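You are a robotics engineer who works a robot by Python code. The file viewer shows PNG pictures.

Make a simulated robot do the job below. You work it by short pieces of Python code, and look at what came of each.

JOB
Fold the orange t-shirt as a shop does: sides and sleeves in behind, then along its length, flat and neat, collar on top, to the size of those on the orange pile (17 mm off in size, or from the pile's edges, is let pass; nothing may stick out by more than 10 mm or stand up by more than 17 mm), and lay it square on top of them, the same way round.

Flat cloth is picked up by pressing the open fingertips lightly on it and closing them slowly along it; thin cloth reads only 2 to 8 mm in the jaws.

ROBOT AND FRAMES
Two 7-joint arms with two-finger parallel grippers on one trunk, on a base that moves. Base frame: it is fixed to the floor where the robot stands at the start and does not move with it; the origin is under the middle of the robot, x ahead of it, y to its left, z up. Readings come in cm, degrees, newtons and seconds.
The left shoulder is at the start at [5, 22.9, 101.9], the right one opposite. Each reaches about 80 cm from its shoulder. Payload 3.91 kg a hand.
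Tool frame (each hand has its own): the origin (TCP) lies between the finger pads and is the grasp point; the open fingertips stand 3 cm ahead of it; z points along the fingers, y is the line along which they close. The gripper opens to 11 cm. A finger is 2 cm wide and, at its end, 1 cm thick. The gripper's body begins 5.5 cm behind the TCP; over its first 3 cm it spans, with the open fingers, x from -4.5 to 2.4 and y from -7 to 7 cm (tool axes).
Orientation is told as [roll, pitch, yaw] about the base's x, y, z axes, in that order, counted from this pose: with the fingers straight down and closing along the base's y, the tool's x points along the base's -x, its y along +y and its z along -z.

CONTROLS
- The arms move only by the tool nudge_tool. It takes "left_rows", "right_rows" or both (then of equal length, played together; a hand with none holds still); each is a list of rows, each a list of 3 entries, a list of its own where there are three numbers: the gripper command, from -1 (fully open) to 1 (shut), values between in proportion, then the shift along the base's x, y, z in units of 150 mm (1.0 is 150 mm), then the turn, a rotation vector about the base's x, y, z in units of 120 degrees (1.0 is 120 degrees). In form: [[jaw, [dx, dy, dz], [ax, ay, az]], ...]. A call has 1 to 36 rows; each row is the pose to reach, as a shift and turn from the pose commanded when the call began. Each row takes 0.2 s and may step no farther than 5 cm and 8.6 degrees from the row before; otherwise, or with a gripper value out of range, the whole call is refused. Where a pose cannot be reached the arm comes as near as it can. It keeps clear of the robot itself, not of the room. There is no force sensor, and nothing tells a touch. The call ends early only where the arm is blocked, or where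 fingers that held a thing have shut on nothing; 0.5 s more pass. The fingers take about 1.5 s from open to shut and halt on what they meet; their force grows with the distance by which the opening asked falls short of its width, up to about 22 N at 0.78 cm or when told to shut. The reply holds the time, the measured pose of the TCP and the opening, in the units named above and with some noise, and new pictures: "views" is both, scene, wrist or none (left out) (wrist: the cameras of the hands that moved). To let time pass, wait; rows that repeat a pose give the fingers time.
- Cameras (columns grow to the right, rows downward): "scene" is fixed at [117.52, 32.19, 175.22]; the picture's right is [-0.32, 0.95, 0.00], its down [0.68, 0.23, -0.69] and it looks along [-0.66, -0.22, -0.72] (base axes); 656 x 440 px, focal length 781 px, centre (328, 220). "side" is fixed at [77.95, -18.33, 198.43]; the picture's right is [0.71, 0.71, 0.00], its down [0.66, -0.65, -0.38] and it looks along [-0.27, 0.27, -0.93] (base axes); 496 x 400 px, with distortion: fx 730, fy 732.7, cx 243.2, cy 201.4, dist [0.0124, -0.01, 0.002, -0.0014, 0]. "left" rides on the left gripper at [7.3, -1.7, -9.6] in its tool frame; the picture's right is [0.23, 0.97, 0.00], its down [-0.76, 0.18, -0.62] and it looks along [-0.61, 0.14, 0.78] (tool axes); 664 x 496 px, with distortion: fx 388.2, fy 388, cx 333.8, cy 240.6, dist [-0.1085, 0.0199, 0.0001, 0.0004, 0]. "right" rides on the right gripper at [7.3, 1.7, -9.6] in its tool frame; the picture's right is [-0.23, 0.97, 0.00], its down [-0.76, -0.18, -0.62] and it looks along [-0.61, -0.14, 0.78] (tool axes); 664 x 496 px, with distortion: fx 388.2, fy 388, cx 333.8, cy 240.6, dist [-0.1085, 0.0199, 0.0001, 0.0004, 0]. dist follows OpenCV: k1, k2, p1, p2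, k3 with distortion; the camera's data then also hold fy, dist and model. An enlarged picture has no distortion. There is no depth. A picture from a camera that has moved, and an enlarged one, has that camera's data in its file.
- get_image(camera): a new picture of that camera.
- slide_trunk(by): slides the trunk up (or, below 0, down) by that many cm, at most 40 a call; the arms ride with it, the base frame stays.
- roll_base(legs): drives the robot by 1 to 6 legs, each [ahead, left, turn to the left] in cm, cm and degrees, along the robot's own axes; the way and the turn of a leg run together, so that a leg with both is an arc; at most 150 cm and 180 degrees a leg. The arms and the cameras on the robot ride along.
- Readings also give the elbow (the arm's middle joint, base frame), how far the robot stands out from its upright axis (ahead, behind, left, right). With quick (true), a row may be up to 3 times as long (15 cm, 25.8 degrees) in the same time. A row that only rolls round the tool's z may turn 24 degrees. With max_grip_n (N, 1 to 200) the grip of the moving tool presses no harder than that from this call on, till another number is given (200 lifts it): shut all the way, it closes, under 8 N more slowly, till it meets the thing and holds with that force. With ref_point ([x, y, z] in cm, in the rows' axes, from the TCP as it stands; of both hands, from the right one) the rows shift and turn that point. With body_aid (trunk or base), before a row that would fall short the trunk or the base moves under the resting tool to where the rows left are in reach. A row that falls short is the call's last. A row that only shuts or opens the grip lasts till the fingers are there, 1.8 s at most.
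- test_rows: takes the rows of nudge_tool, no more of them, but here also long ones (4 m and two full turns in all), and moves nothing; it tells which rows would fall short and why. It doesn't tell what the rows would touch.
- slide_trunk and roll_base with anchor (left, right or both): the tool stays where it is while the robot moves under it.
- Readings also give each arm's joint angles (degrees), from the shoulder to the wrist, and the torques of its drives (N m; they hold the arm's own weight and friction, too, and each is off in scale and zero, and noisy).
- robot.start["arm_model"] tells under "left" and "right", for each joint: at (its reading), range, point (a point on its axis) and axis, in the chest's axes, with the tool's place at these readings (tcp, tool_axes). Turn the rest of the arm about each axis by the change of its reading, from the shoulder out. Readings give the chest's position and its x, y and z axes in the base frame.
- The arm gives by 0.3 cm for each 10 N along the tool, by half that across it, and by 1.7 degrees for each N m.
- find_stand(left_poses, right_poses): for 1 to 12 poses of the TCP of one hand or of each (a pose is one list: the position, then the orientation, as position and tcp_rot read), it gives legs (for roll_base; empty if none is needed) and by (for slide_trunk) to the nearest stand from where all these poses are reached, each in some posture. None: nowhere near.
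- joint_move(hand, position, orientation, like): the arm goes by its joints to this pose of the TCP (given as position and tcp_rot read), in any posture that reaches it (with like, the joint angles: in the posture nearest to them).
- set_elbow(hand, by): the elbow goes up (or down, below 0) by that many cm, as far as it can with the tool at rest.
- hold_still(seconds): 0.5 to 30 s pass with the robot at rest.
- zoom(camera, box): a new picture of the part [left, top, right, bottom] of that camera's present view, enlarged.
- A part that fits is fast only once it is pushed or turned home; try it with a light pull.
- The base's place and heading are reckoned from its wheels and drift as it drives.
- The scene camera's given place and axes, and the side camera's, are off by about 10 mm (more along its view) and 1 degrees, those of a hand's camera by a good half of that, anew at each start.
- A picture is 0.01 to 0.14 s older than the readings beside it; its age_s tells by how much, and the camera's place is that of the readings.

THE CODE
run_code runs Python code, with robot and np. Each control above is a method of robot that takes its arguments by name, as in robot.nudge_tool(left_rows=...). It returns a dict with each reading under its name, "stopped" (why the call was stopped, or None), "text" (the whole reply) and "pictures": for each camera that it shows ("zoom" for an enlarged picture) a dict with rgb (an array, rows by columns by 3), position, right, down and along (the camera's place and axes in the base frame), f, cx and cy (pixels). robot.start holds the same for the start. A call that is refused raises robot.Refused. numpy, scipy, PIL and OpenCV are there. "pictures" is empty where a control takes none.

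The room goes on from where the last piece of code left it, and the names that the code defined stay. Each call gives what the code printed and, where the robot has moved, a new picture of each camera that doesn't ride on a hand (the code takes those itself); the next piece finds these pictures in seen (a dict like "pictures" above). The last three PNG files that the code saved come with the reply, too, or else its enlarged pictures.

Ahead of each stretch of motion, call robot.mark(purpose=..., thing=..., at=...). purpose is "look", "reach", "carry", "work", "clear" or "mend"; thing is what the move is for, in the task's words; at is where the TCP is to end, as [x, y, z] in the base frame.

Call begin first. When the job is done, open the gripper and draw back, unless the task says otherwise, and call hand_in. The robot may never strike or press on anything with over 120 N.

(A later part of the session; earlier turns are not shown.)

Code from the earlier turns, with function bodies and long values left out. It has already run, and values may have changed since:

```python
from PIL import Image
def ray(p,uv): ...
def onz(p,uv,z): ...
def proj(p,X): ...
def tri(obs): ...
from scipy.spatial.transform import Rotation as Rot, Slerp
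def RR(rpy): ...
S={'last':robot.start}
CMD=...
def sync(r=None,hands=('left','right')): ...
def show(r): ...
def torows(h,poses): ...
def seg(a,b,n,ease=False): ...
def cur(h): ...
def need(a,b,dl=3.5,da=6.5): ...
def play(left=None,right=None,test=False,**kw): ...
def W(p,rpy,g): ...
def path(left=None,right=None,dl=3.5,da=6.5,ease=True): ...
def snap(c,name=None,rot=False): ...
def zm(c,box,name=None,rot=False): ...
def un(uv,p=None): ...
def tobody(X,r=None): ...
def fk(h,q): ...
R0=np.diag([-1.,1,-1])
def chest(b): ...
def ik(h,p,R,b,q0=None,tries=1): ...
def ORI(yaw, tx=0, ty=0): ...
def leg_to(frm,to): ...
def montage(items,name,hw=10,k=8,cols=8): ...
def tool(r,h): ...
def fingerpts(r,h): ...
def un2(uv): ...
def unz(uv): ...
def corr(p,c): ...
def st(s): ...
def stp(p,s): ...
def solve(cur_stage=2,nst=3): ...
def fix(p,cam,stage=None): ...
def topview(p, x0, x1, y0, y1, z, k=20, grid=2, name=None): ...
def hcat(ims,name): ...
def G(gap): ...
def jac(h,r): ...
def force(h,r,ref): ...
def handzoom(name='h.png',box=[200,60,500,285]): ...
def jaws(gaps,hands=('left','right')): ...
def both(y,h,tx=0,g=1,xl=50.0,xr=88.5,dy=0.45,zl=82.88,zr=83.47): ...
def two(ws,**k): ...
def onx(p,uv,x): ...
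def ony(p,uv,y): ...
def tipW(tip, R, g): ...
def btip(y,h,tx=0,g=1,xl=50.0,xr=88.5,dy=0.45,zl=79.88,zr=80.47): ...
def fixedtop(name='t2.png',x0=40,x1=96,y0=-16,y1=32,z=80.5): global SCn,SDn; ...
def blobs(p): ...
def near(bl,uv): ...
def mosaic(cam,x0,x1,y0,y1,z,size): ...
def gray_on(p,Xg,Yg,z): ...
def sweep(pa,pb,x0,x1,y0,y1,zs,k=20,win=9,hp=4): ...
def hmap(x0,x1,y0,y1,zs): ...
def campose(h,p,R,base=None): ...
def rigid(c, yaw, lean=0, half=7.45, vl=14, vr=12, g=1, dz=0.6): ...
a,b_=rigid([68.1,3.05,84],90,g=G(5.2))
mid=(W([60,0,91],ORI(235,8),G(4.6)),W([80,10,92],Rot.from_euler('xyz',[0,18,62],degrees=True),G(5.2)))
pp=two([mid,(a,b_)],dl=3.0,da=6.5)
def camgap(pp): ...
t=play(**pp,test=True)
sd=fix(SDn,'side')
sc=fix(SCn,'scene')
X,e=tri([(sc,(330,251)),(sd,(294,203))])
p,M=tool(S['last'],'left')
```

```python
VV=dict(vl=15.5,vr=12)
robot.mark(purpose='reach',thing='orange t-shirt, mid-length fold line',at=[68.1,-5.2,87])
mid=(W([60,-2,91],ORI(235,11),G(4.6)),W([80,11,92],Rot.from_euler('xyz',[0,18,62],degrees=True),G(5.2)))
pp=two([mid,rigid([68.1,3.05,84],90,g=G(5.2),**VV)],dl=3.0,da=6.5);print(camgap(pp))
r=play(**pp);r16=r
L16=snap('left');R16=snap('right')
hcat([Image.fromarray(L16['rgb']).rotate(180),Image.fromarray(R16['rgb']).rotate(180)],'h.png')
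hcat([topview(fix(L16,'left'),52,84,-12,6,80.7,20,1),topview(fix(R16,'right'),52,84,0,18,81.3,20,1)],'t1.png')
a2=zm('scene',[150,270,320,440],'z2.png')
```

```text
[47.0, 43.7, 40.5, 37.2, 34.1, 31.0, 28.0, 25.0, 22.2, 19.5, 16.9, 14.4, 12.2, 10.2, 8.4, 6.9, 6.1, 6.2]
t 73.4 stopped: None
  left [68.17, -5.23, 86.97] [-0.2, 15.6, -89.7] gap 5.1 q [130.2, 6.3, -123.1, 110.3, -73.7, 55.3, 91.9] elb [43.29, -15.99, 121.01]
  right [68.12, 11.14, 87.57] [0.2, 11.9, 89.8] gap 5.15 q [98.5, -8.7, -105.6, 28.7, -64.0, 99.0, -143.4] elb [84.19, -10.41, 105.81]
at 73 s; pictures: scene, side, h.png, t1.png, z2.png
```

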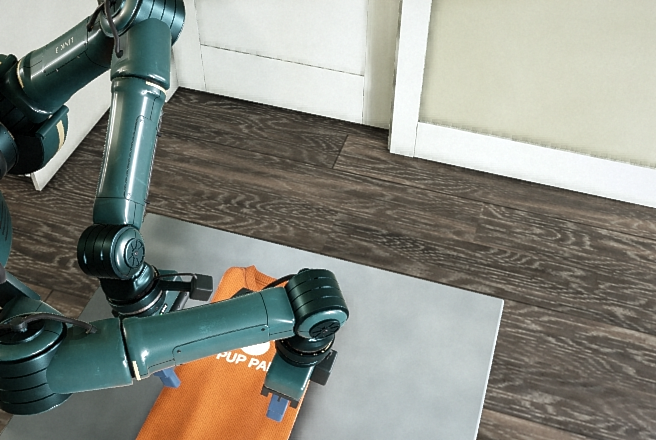

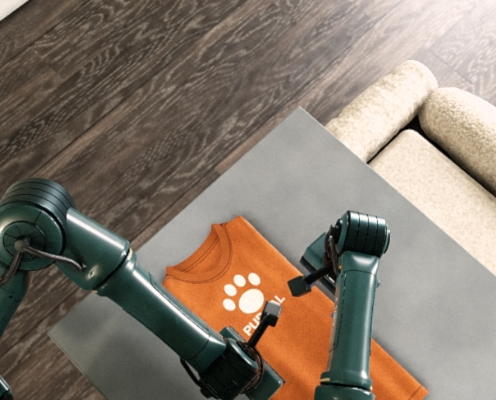

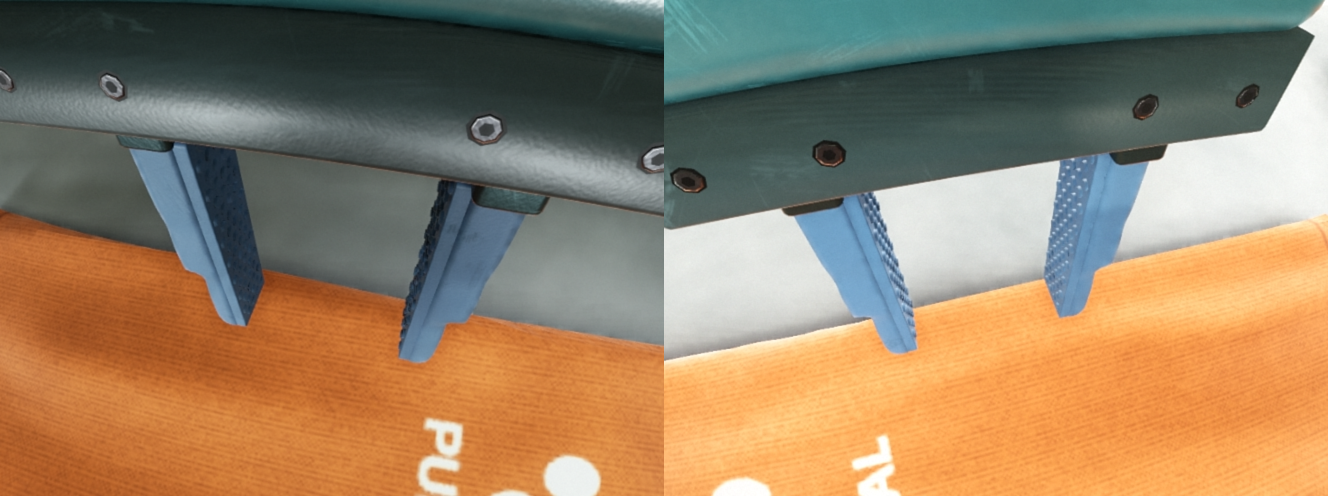

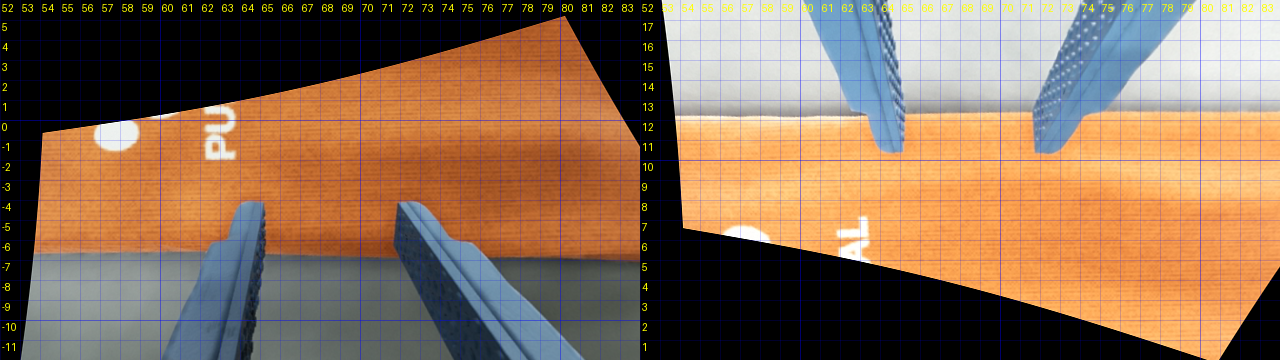

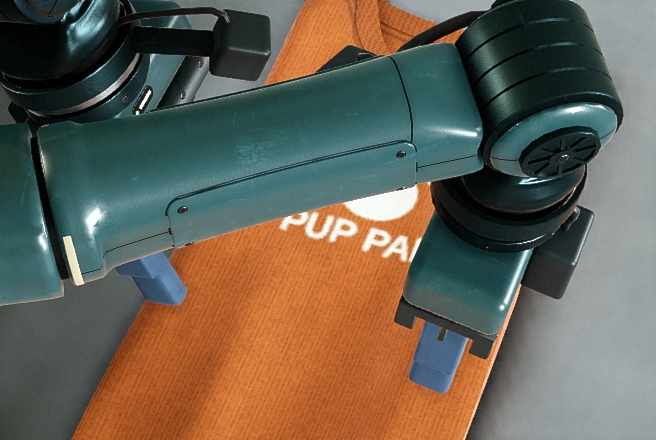

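```python
def grasp3(zl,zr,g=G(5.2)):
    return tipW([68.25,-4.6,zl],ORI(270,12),g),tipW([67.9,10.4,zr],ORI(90,-10),g)
r=play(**two([grasp3(81.6,82.2),grasp3(80.1,80.7)],dl=0.9))
print([force(h,r,r16) for h in('left','right')],[(np.array(r[h+'_position'])-CMD[h]['p']).round(2) for h in CMD])
handzoom()
```

```text
t 74.9 stopped: None
  left [68.23, -5.27, 83.2] [-0.2, 12.1, -90.0] gap 5.1 q [124.9, 5.0, -125.2, 108.5, -74.9, 53.3, 91.3] elb [44.01, -14.2, 118.71]
  right [67.94, 10.96, 83.83] [0.2, 10.0, 89.8] gap 5.03 q [96.1, -5.9, -106.5, 35.8, -66.0, 92.6, -140.1] elb [85.8, -9.9, 104.51]
[array([ 2.3,  2.7, -2.3]), array([-0.4,  1. ,  1.6])] [array([-0.02, -0.05,  0.17]), array([0.04, 0.04, 0.18])]
at 75 s; pictures: scene, side, h.png
```

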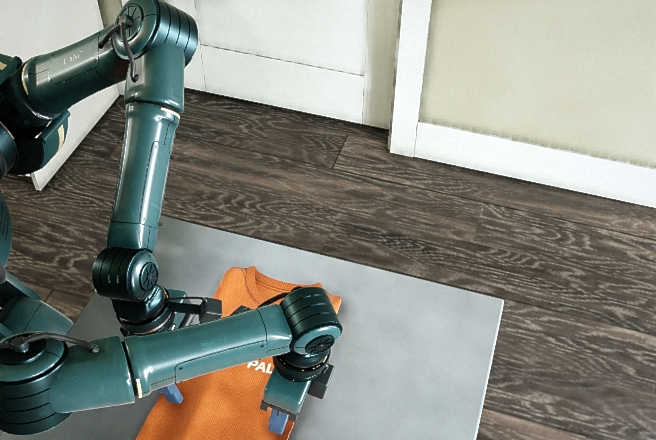

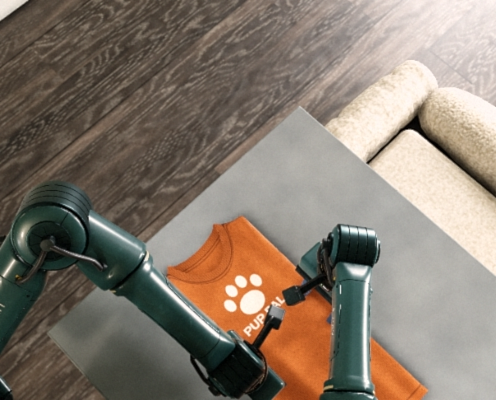

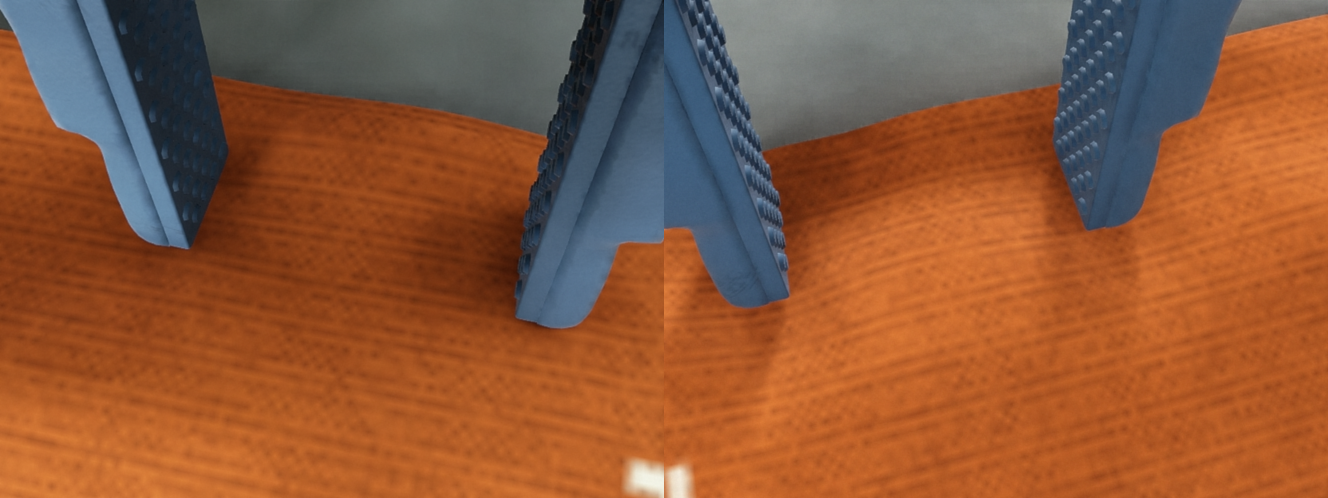

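```python
r17=r
r=play(**two([grasp3(79.75,80.35)],dl=0.9))
Fs=[force(h,r,r17) for h in('left','right')];dv=[(np.array(r[h+'_position'])-CMD[h]['p']).round(2) for h in CMD];print(Fs,dv)
if min(d[2] for d in dv)>0.28:
    robot.mark(purpose='work',thing='orange t-shirt: pinch the mid-length fold line',at=[68.25,-5.2,83])
    r=play(**jaws([4.5,3.8,3.1,2.4,1.7,0]))
    print([force(h,r,r17) for h in('left','right')])
handzoom(box=[150,0,550,300])
a1=zm('side',[150,200,440,400],'z1.png')
```

```text
t 75.7 stopped: None
  left [68.22, -5.28, 83.08] [0.0, 11.8, -90.0] gap 5.1 q [124.6, 5.2, -125.3, 108.3, -74.9, 53.2, 91.1] elb [43.91, -14.09, 118.49]
  right [67.94, 10.97, 83.75] [0.3, 9.9, 89.8] gap 5.02 q [95.9, -5.9, -106.5, 35.8, -66.1, 92.4, -140.1] elb [85.83, -9.9, 104.4]
[array([-1.8, -0.7,  5.9]), array([ 0.9, -0.1,  4.2])] [array([-0.03, -0.06,  0.4 ]), array([0.04, 0.05, 0.45])]
t 83.0 stopped: None
  left [68.31, -5.25, 83.11] [-0.1, 11.9, -90.0] gap 0.88 q [124.6, 5.0, -125.2, 108.1, -74.9, 53.4, 91.1] elb [44.01, -14.09, 118.47]
  right [67.94, 10.96, 83.76] [0.1, 9.9, 90.2] gap 0.89 q [95.9, -6.1, -106.5, 35.4, -66.2, 92.6, -140.6] elb [85.6, -9.89, 104.41]
[array([-1.1, -0.7,  7.4]), array([ 0.9, -0.2,  4.9])]
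at 83 s; pictures: scene, side, h.png, z1.png
```

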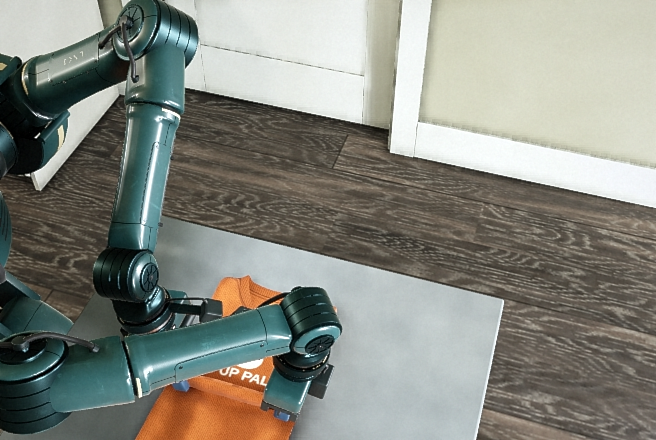

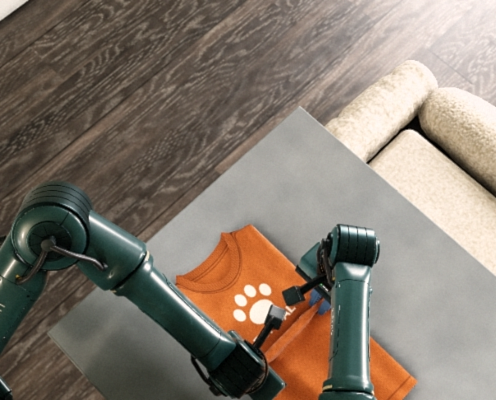

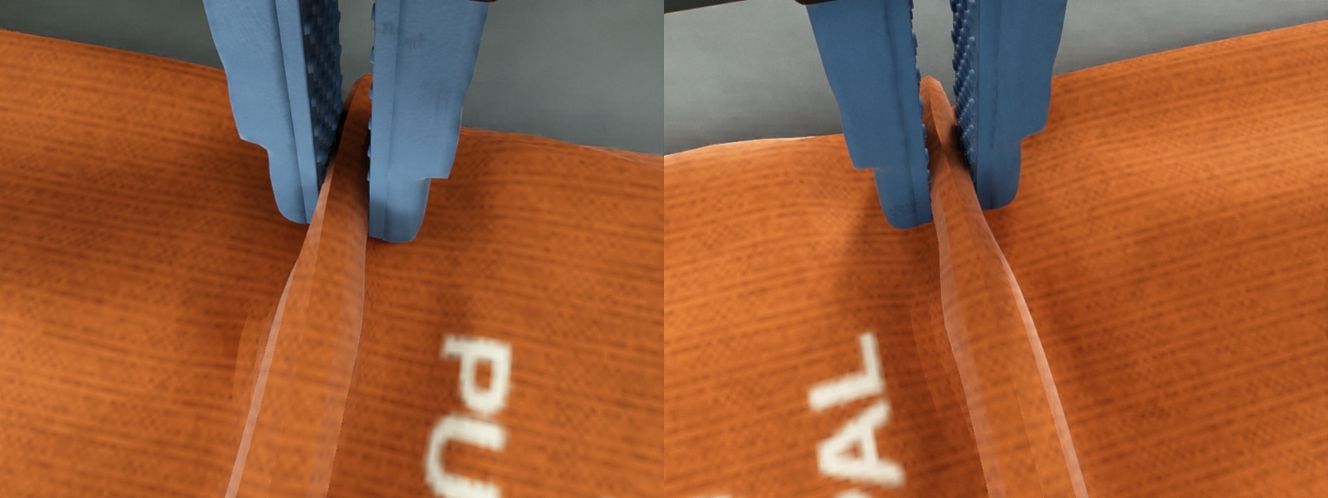

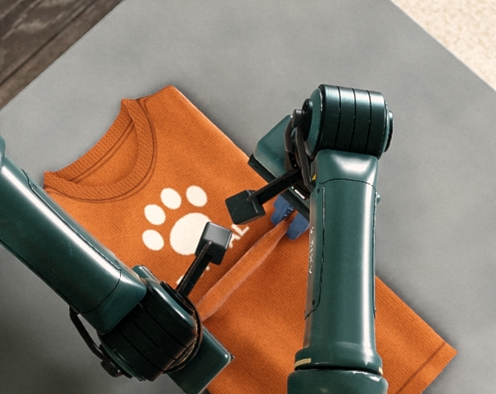

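```python
VV=dict(vl=12,vr=10,dz=0.63)
robot.mark(purpose='work',thing='orange t-shirt: fold along its length',at=[69.5,-9,108])
pp=two([rigid([68.1,2.9,82],90.6,half=7.5,**VV),rigid([68.5,1.8,92],90,half=7.5,**VV),rigid([69.5,-1.5,104.5],88,half=7.5,**VV)],dl=1.6)
t=play(**pp,test=True)
if 'every row' in t['text']:
    r=play(**pp)
    L18=snap('left');R18=snap('right')
    hcat([Image.fromarray(L18['rgb']).rotate(180),Image.fromarray(R18['rgb']).rotate(180)],'h.png')
    a2=zm('scene',[100,240,330,440],'z2.png')
    a1=zm('side',[170,240,370,400],'z1.png')
```

```text
every row is in reach
t 87.3 stopped: None
  left [69.17, -9.57, 107.52] [-0.2, 11.8, -91.7] gap 0.85 q [144.2, 12.3, -103.9, 96.6, -49.1, 83.3, 75.2] elb [40.3, -22.0, 126.5]
  right [69.84, 6.51, 108.17] [0.2, 9.8, 87.9] gap 0.88 q [119.4, -5.3, -100.2, 31.3, -56.3, 115.5, -137.1] elb [86.02, -13.61, 116.58]
at 88 s; pictures: scene, side, h.png, z2.png, z1.png
```

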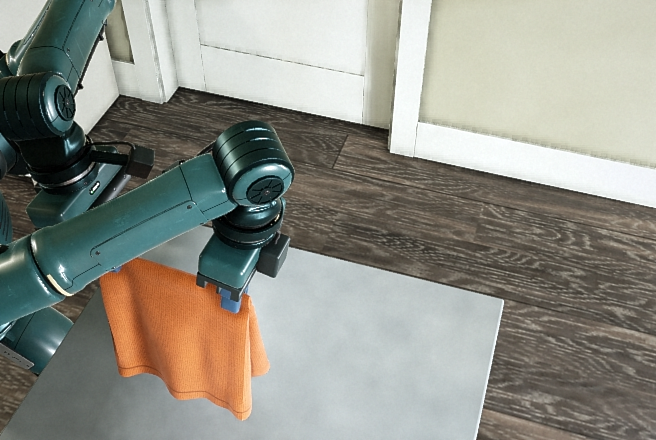

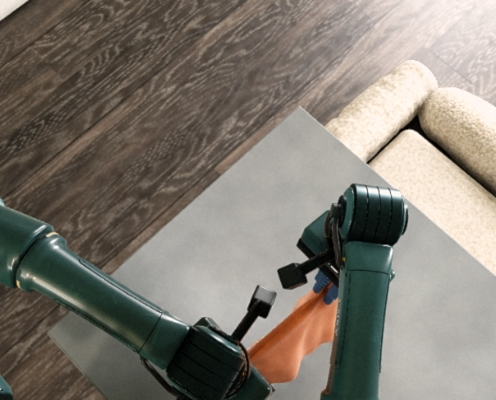

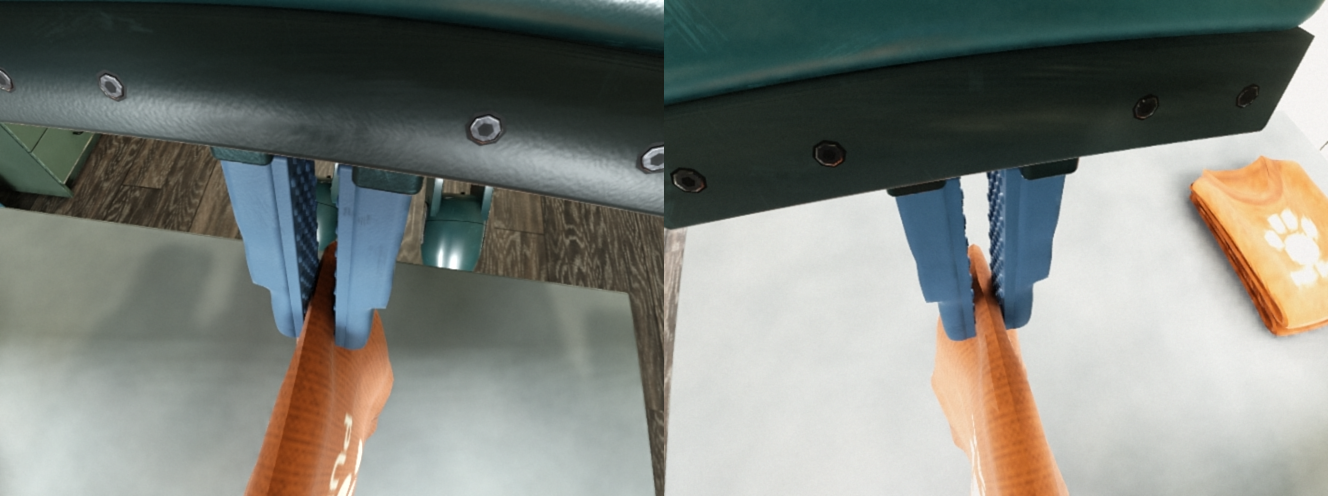

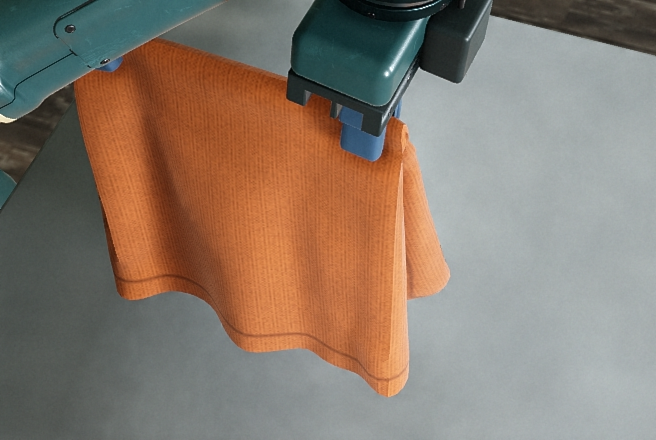

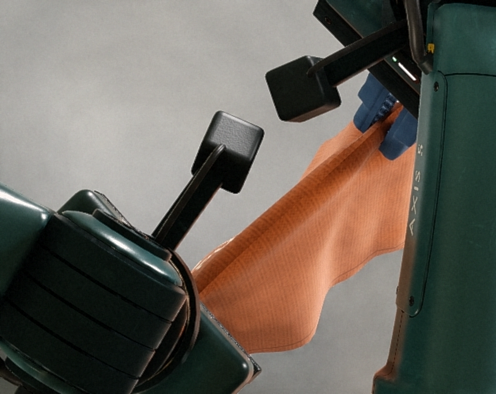

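```python
robot.mark(purpose='carry',thing='orange t-shirt',at=[102,4,86])
pp=two([rigid([73,-2.5,105.5],35,half=7.3,**VV)],dl=1.6,da=4.5)
t=play(**pp,test=True)
if 'every row' in t['text']:
    r=play(**pp)
    L19=snap('left');R19=snap('right')
    hcat([Image.fromarray(L19['rgb']).rotate(180),Image.fromarray(R19['rgb']).rotate(180)],'h.png')
    a2=zm('scene',[100,250,300,440],'z2.png')
```

```text
every row is in reach
t 90.6 stopped: None
  left [66.5, -7.0, 108.52] [0.0, 11.9, -145.0] gap 0.82 q [132.1, 22.2, -93.8, 95.4, -54.1, 87.0, 19.9] elb [35.2, -18.32, 121.49]
  right [79.44, 2.04, 109.05] [0.2, 9.9, 34.9] gap 0.86 q [129.9, 23.9, -106.8, 70.9, -46.1, 100.4, -77.6] elb [101.59, -17.79, 120.21]
at 91 s; pictures: scene, side, h.png, z2.png
```

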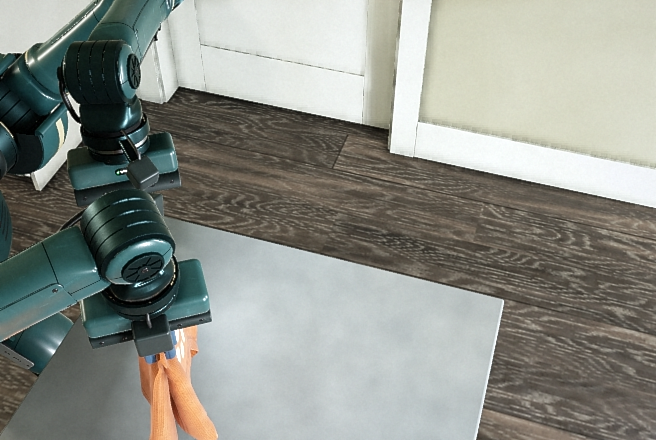

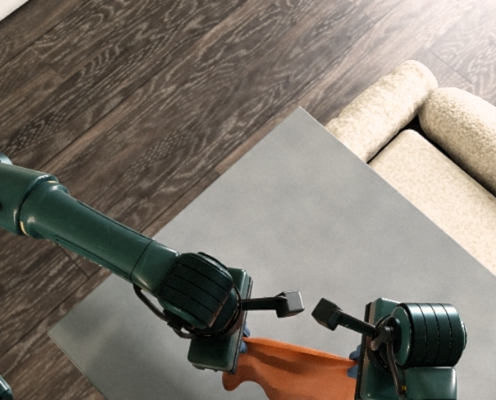

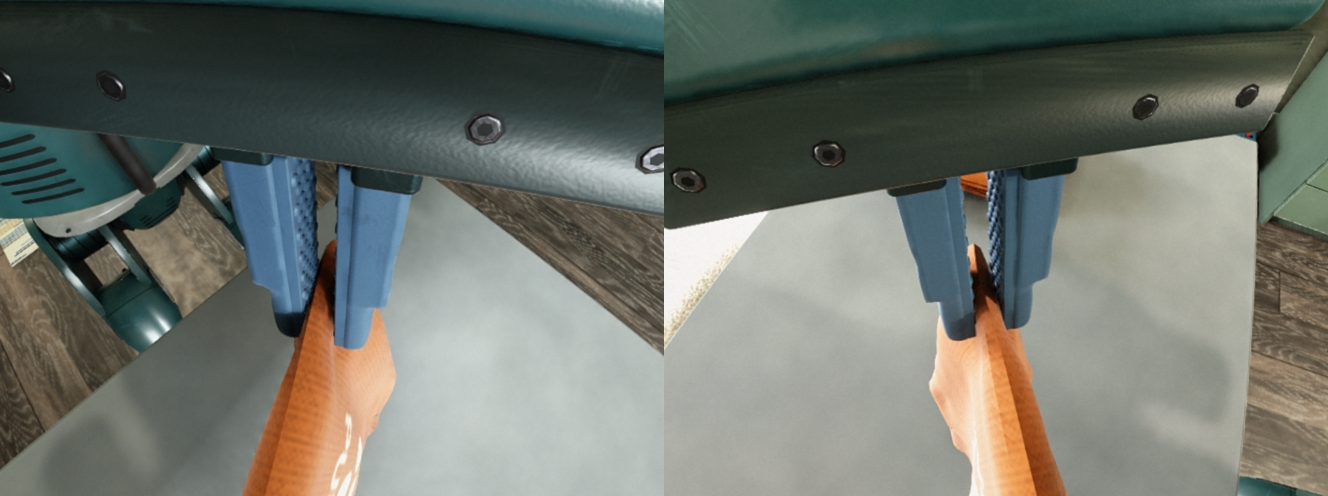

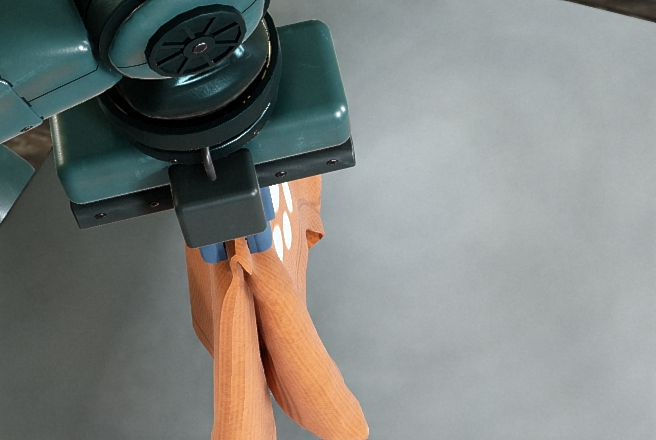

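```python
qL=np.array(S['last']['left_joint angles']);qR=np.array(S['last']['right_joint angles'])
lay=[(12,105.5,15),(24,105,35),(29,103,45),(22,97,48),(12,88,48),(5.2,85,45),(2,87,30),(1,92,15)]
for b in [(100,-45.3,90,101.9),(100,-45.3,90,107),(102,-46,90,107)]:
    print(b);a,c=qL.copy(),qR.copy()
    for y,z,ln in lay:
        Lw,Rw=rigid([109.7,y,z],1.5,ln,half=7.2,**VV)
        a,ea,_=ik('left',Lw[0],Lw[1],b,q0=a);c,ec,_=ik('right',Rw[0],Rw[1],b,q0=c)
        print('  ',y,z,ln,a,ea,c,ec)
```

```text
(100, -45.3, 90, 101.9)
   12 105.5 15 [121.   4. -97.  53. -66.  86. -40.] 0.0 [ 130.   28. -111.   66.  -58.   85.  -58.] 0.0
   24 105 35 [ 116.   -5. -102.   34.  -76.   69.  -53.] 0.0 [ 122.   22. -112.   53.  -67.   65.  -66.] 0.0
   29 103 45 [ 111.   -7. -105.   29.  -82.   57.  -54.] 0.0 [ 117.   21. -113.   50.  -72.   52.  -67.] 0.0
   22 97 48 [ 117.    8. -115.   73. -100.   48.  -18.] 0.0 [ 120.   36. -117.   85.  -95.   43.  -40.] 0.0
   12 88 48 [ 119.   11. -122.  101. -123.   51.   16.] 0.0 [ 114.   49. -117.  114. -125.   47.  -13.] 0.0
   5.2 85 45 [ 120.   11. -123.  114. -126.   56.   28.] 0.0 [ 113.   55. -118.  128. -131.   54.   -6.] 0.0
   2 87 30 [ 122.   15. -115.  111. -100.   55.   10.] 0.0 [ 118.   55. -113.  124. -101.   60.  -21.] 0.0
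   1 92 15 [ 123.   17. -109.   99.  -72.   63.  -12.] 0.0 [ 119.   50. -104.  111.  -77.   75.  -33.] 0.0
(100, -45.3, 90, 107)
   12 105.5 15 [118.   7. -99.  62. -69.  80. -36.] 0.0 [ 126.   32. -111.   74.  -62.   79.  -55.] 0.0
   24 105 35 [ 113.   -0. -104.   45.  -80.   63.  -46.] 0.0 [ 120.   25. -115.   61.  -70.   58.  -62.] 0.0
   29 103 45 [ 108.   -3. -107.   39.  -88.   52.  -47.] 0.0 [ 114.   24. -116.   57.  -76.   45.  -62.] 0.0
   22 97 48 [ 112.    8. -116.   75. -109.   46.  -12.] 0.0 [ 116.   37. -120.   88. -103.   39.  -33.] 0.0
   12 88 48 [ 109.   12. -120.  101. -133.   54.   18.] 0.0 [ 107.   49. -119.  114. -135.   45.   -7.] 0.0
   5.2 85 45 [ 109.   11. -122.  112. -136.   61.   29.] 0.0 [ 104.   54. -120.  126. -142.   52.   -1.] 0.0
   2 87 30 [ 114.   14. -117.  111. -110.   55.   15.] 0.0 [ 114.   54. -119.  125. -111.   55.  -15.] 0.0
   1 92 15 [ 117.   17. -110.  102.  -81.   61.   -7.] 0.0 [ 116.   51. -109.  114.  -82.   69.  -31.] 0.0
(102, -46, 90, 107)
   12 105.5 15 [117.  10. -99.  62. -69.  80. -38.] 0.0 [ 125.   29. -111.   71.  -62.   79.  -54.] 0.0
   24 105 35 [ 113.    2. -105.   45.  -79.   63.  -48.] 0.0 [ 119.   22. -116.   57.  -68.   58.  -62.] 0.0
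   29 103 45 [ 108.   -1. -108.   39.  -86.   51.  -49.] 0.0 [ 114.   20. -117.   53.  -74.   45.  -62.] 0.0
   22 97 48 [ 113.   11. -117.   75. -107.   44.  -14.] 0.0 [ 116.   33. -121.   85. -103.   38.  -31.] 0.0
   12 88 48 [ 108.   16. -119.  101. -134.   54.   16.] 0.0 [ 109.   44. -121.  112. -135.   45.   -2.] 0.0
   5.2 85 45 [ 108.   16. -121.  113. -137.   60.   27.] 0.0 [ 106.   49. -121.  124. -142.   52.    4.] 0.0
   2 87 30 [ 111.   19. -115.  112. -112.   57.   11.] 0.0 [ 115.   49. -120.  123. -111.   54.  -12.] 0.0
   1 92 15 [ 114.   21. -107.  103.  -83.   63.   -9.] 0.0 [ 117.   46. -111.  112.  -81.   67.  -30.] 0.0
at 91 s; pictures: none, as the robot has not moved
```

```python
pp=two([rigid([78,-2,104.5],1.5,5,half=7.2,**VV)],dl=1.6,da=4.5)
r=play(**pp)
def carry_cmd(r0,r1):
    C0=np.array(r0['chest axes']).T;C1=np.array(r1['chest axes']).T
    for h in CMD:
        CMD[h]['p']=np.array(r1['chest position'])+C1@C0.T@(CMD[h]['p']-np.array(r0['chest position']))
        CMD[h]['R']=Rot.from_matrix(C1@C0.T)*CMD[h]['R']
r0=r
r=robot.slide_trunk(by=4);show(r)
r=robot.roll_base(legs=[[0,-30.5,0]]);show(r);print(r['robot x, y, heading'],r['chest position'])
carry_cmd(r0,r);print([(np.array(r[h+'_position'])-CMD[h]['p']).round(2) for h in CMD])
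r20=r
L20=snap('left');R20=snap('right')
hcat([Image.fromarray(L20['rgb']).rotate(180),Image.fromarray(R20['rgb']).rotate(180)],'h.png')
```

```text
t 93.3 stopped: None
  left [70.23, -2.45, 107.49] [-5.2, 11.7, -179.6] gap 0.81 q [123.3, 14.3, -89.3, 82.4, -60.1, 89.7, -17.2] elb [39.32, -14.79, 118.6]
  right [85.77, -2.06, 108.1] [5.1, 10.1, 2.6] gap 0.85 q [140.9, 41.3, -113.6, 94.0, -49.3, 89.3, -43.9] elb [109.89, -24.48, 120.31]
t 94.4 stopped: None
  left [70.15, -2.45, 111.36] [-5.2, 11.6, -179.5] gap 0.81 q [123.8, 14.5, -90.4, 82.9, -59.5, 88.9, -17.3] elb [39.21, -15.01, 122.89]
  right [85.75, -1.98, 112.04] [5.0, 10.0, 2.6] gap 0.85 q [141.2, 41.0, -114.5, 94.0, -49.0, 88.8, -44.3] elb [109.8, -24.5, 124.59]
t 97.5 stopped: None
  left [101.58, -2.64, 111.44] [-5.2, 11.6, -179.5] gap 0.81 q [123.9, 14.5, -90.3, 82.8, -59.5, 88.9, -17.3] elb [70.59, -15.11, 122.9]
  right [117.14, -2.17, 112.11] [5.0, 10.1, 2.6] gap 0.85 q [141.3, 41.0, -114.4, 93.9, -48.9, 88.9, -44.3] elb [141.09, -24.7, 124.61]
[99.29, -45.52, 89.9] [99.22, -45.56, 105.91]
[array([-0.03, -0.01, -0.1 ]), array([-0.01,  0.06, -0.07])]
at 98 s; pictures: scene, side, h.png
```

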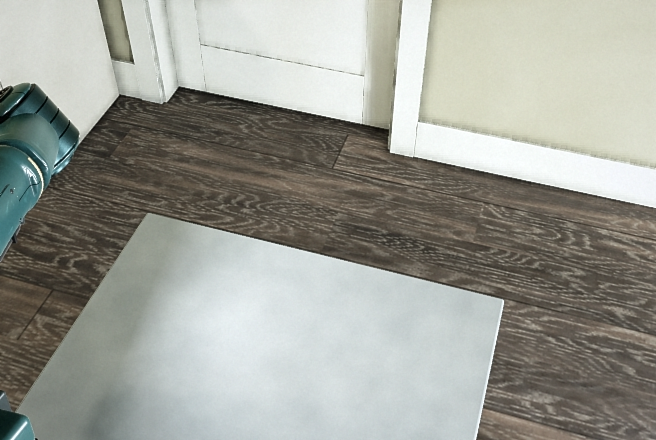

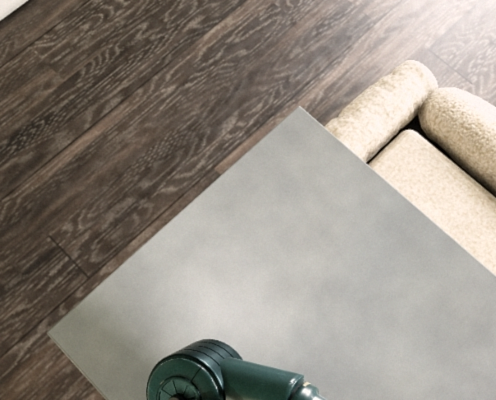

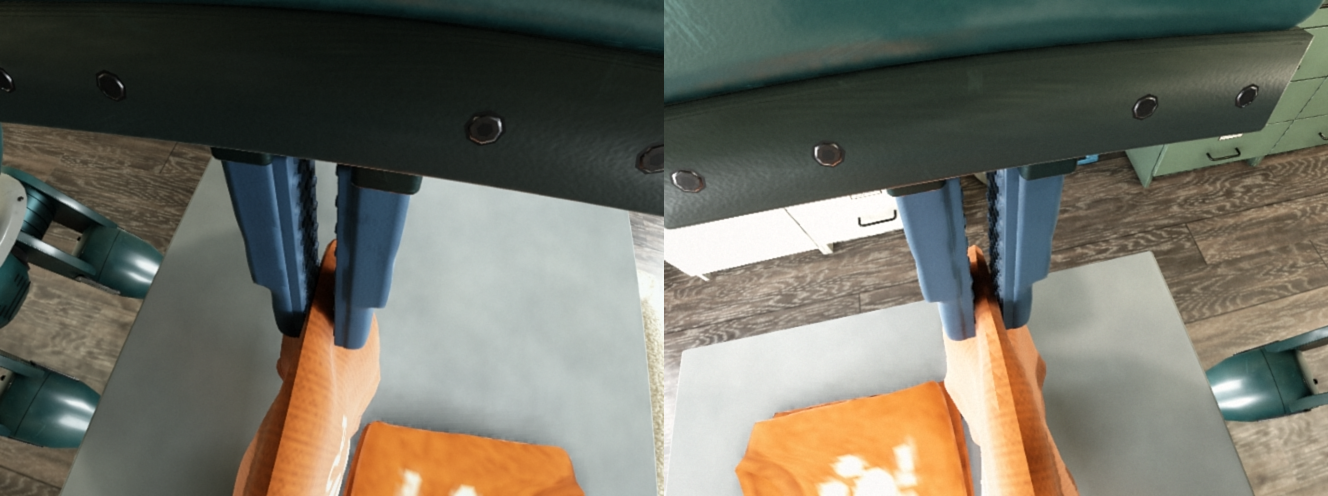

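```python
Lf,Rf=fix(L20,'left'),fix(R20,'right')
hcat([topview(Lf,96,122,-8,28,82.9,25),topview(Rf,96,122,-8,28,83.5,25)],'t1.png')
print('C',onz(Rf,un((683-664,350)),80.2).round(2),'D',onz(Rf,un((1151-664,251)),80.2).round(2))
print('edge L',onz(Lf,un((62,495)),79.6).round(2),onz(Lf,un((212,158)),79.6).round(2),onz(Lf,un((630,211)),79.6).round(2),onz(Lf,un((655,495)),79.6).round(2))
```

```text
C [129.11  35.12  80.2 ] D [129.26 -23.61  80.2 ]
edge L [117.16 -23.59  79.6 ] [ 75.06 -23.97  79.6 ] [67.21 35.69 79.6 ] [103.94  34.96  79.6 ]
at 98 s; pictures: t1.png
```

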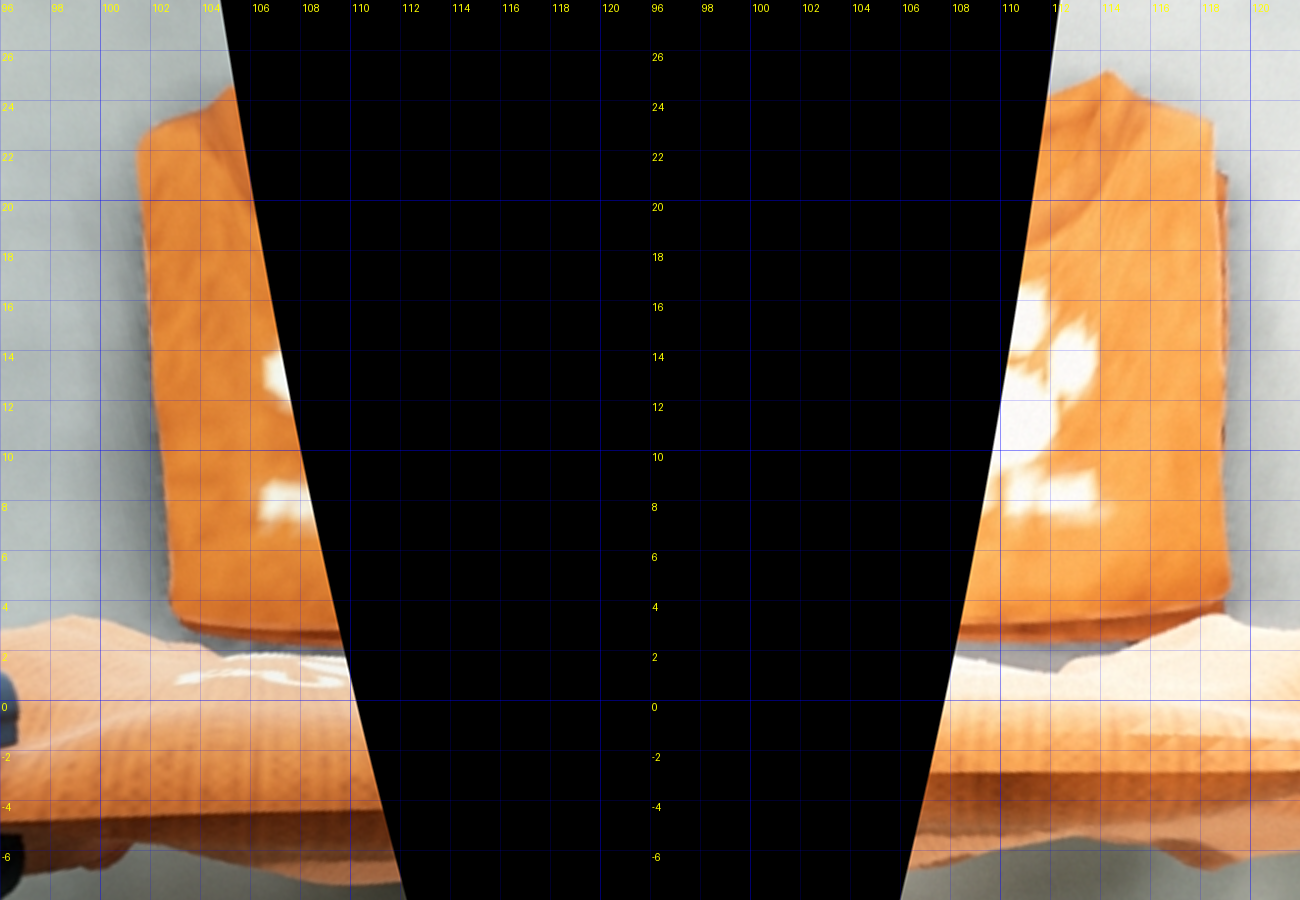

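```python
def onp(y,z,ln,g=1,half=7.2,x0=110.4,yaw=2.0):
    return rigid([x0-(y-4.7)*np.tan(np.radians(yaw)),y,z],yaw,ln,half=half,g=g,**VV)
robot.mark(purpose='carry',thing='orange t-shirt onto the orange pile',at=[102.6,2.6,87.3])
pp=two([onp(12,107.5,22),onp(23,106,38),onp(26.5,104.5,43),onp(27,102.8,45)],dl=1.5,da=4)
t=play(**pp,test=True)
def hands(name='h.png'):
    global Ln,Rn
    Ln=snap('left');Rn=snap('right')
    hcat([Image.fromarray(Ln['rgb']).rotate(180),Image.fromarray(Rn['rgb']).rotate(180)],name)
if 'every row' in t['text']:
    r=play(**pp);hands()
```

```text
every row is in reach
t 102.3 stopped: None
  left [101.82, 24.62, 104.77] [-45.8, 8.5, 173.5] gap 0.8 q [108.8, 0.0, -103.8, 46.8, -94.1, 54.4, -39.4] elb [78.3, -11.02, 115.4]
  right [117.34, 25.19, 105.46] [45.5, 7.2, 9.5] gap 0.82 q [117.4, 26.5, -117.9, 62.3, -74.9, 44.6, -61.5] elb [134.4, -14.91, 118.22]
at 102 s; pictures: scene, side, h.png
```

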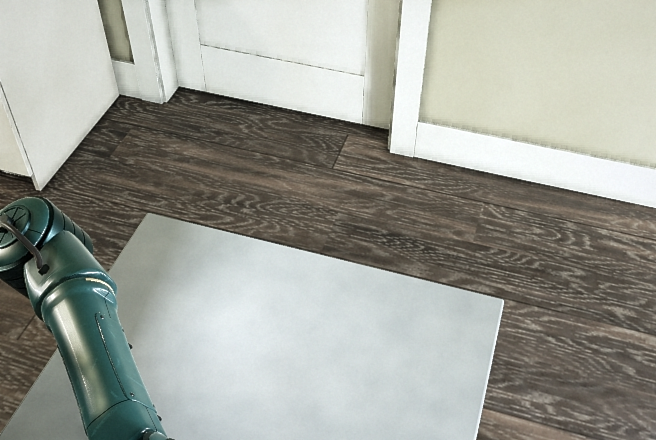

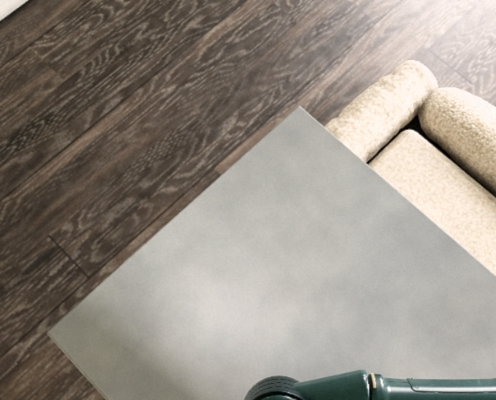

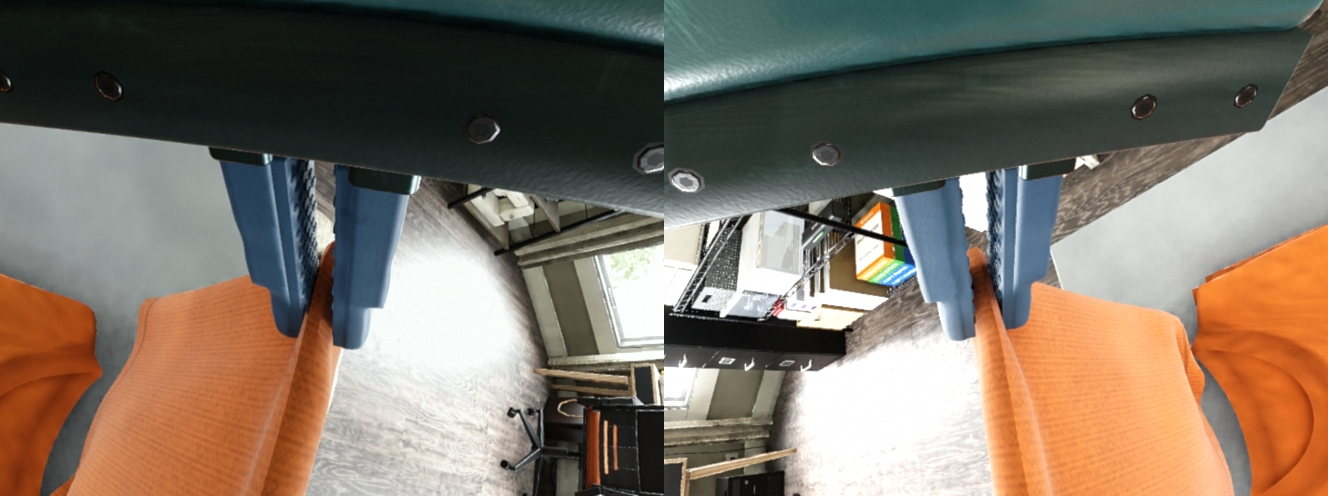

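```python
Lf,Rf=fix(Ln,'left'),fix(Rn,'right')
for z in (83,84,85): print(z,onz(Lf,un((146,300)),z).round(1),onz(Rf,un((518,320)),z+.6).round(1))
hcat([topview(Lf,96,122,12,34,82.9,25),topview(Rf,96,122,12,34,83.5,25)],'t1.png')
a=zm('left',[420,0,664,260],'z1.png',True);b=zm('right',[60,0,304,260],'z2.png',True)
```

```text
83 [99.8 25.4 83. ] [116.9  25.4  83.6]
84 [100.1  25.2  84. ] [116.8  25.2  84.6]
85 [100.3  25.   85. ] [116.6  25.   85.6]
at 103 s; pictures: t1.png, z1.png, z2.png
```

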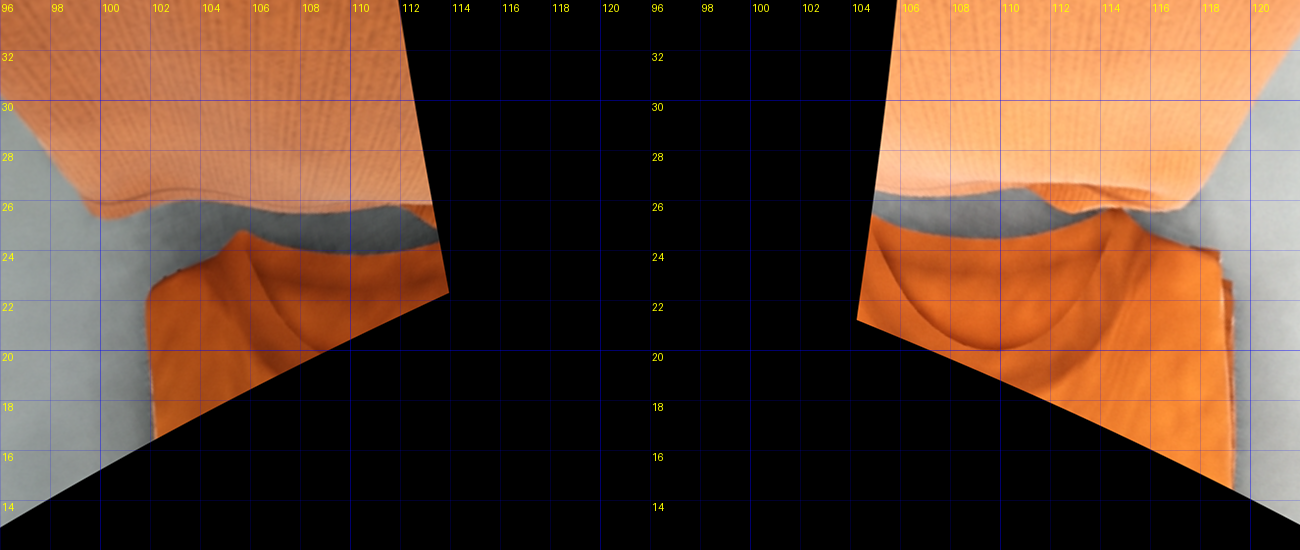

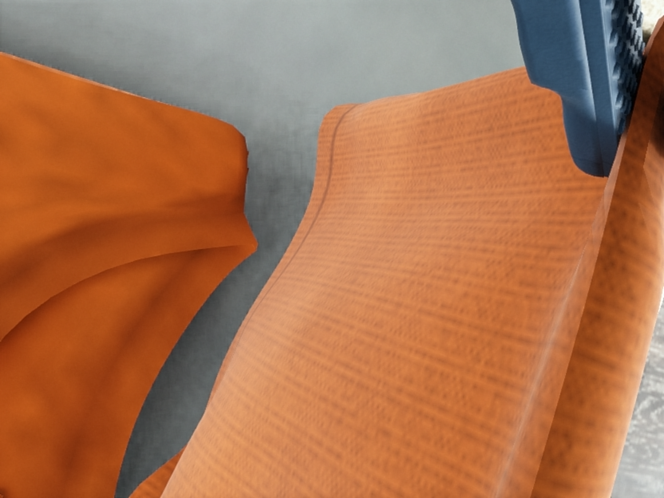

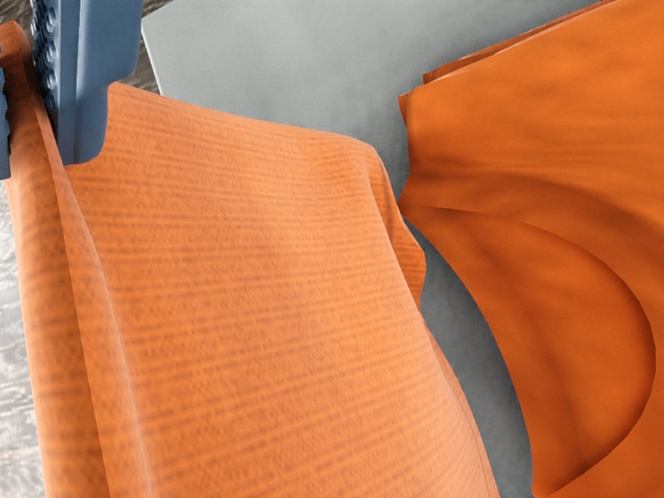

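```python
def onq(x,y,z,ln,g=1,half=7.2,yaw=1.5): return rigid([x,y,z],yaw,ln,half=half,g=g,**VV)
pp=two([onq(110.6,28,102.6,45),onq(110.8,27.8,101.2,45),onq(110.8,23.5,100.2,46),onq(110.7,19,98.2,47),onq(110.7,15.5,95.2,48)],dl=1.1,da=4)
t=play(**pp,test=True)
if 'every row' in t['text']:
    r=play(**pp);hands()
    Lf,Rf=fix(Ln,'left'),fix(Rn,'right')
    hcat([topview(Lf,96,122,4,34,83.2,22),topview(Rf,96,122,4,34,83.8,22)],'t1.png')
```

```text
every row is in reach
t 107.6 stopped: None
  left [102.8, 13.05, 97.07] [-48.7, 8.1, 172.8] gap 0.8 q [114.4, 10.2, -114.4, 90.1, -116.8, 53.2, 2.9] elb [72.7, -12.11, 117.99]
  right [118.42, 13.56, 97.8] [48.3, 6.5, 9.2] gap 0.82 q [121.1, 45.9, -122.9, 104.2, -112.1, 40.9, -23.6] elb [143.21, -20.6, 116.8]
at 108 s; pictures: scene, side, h.png, t1.png
```

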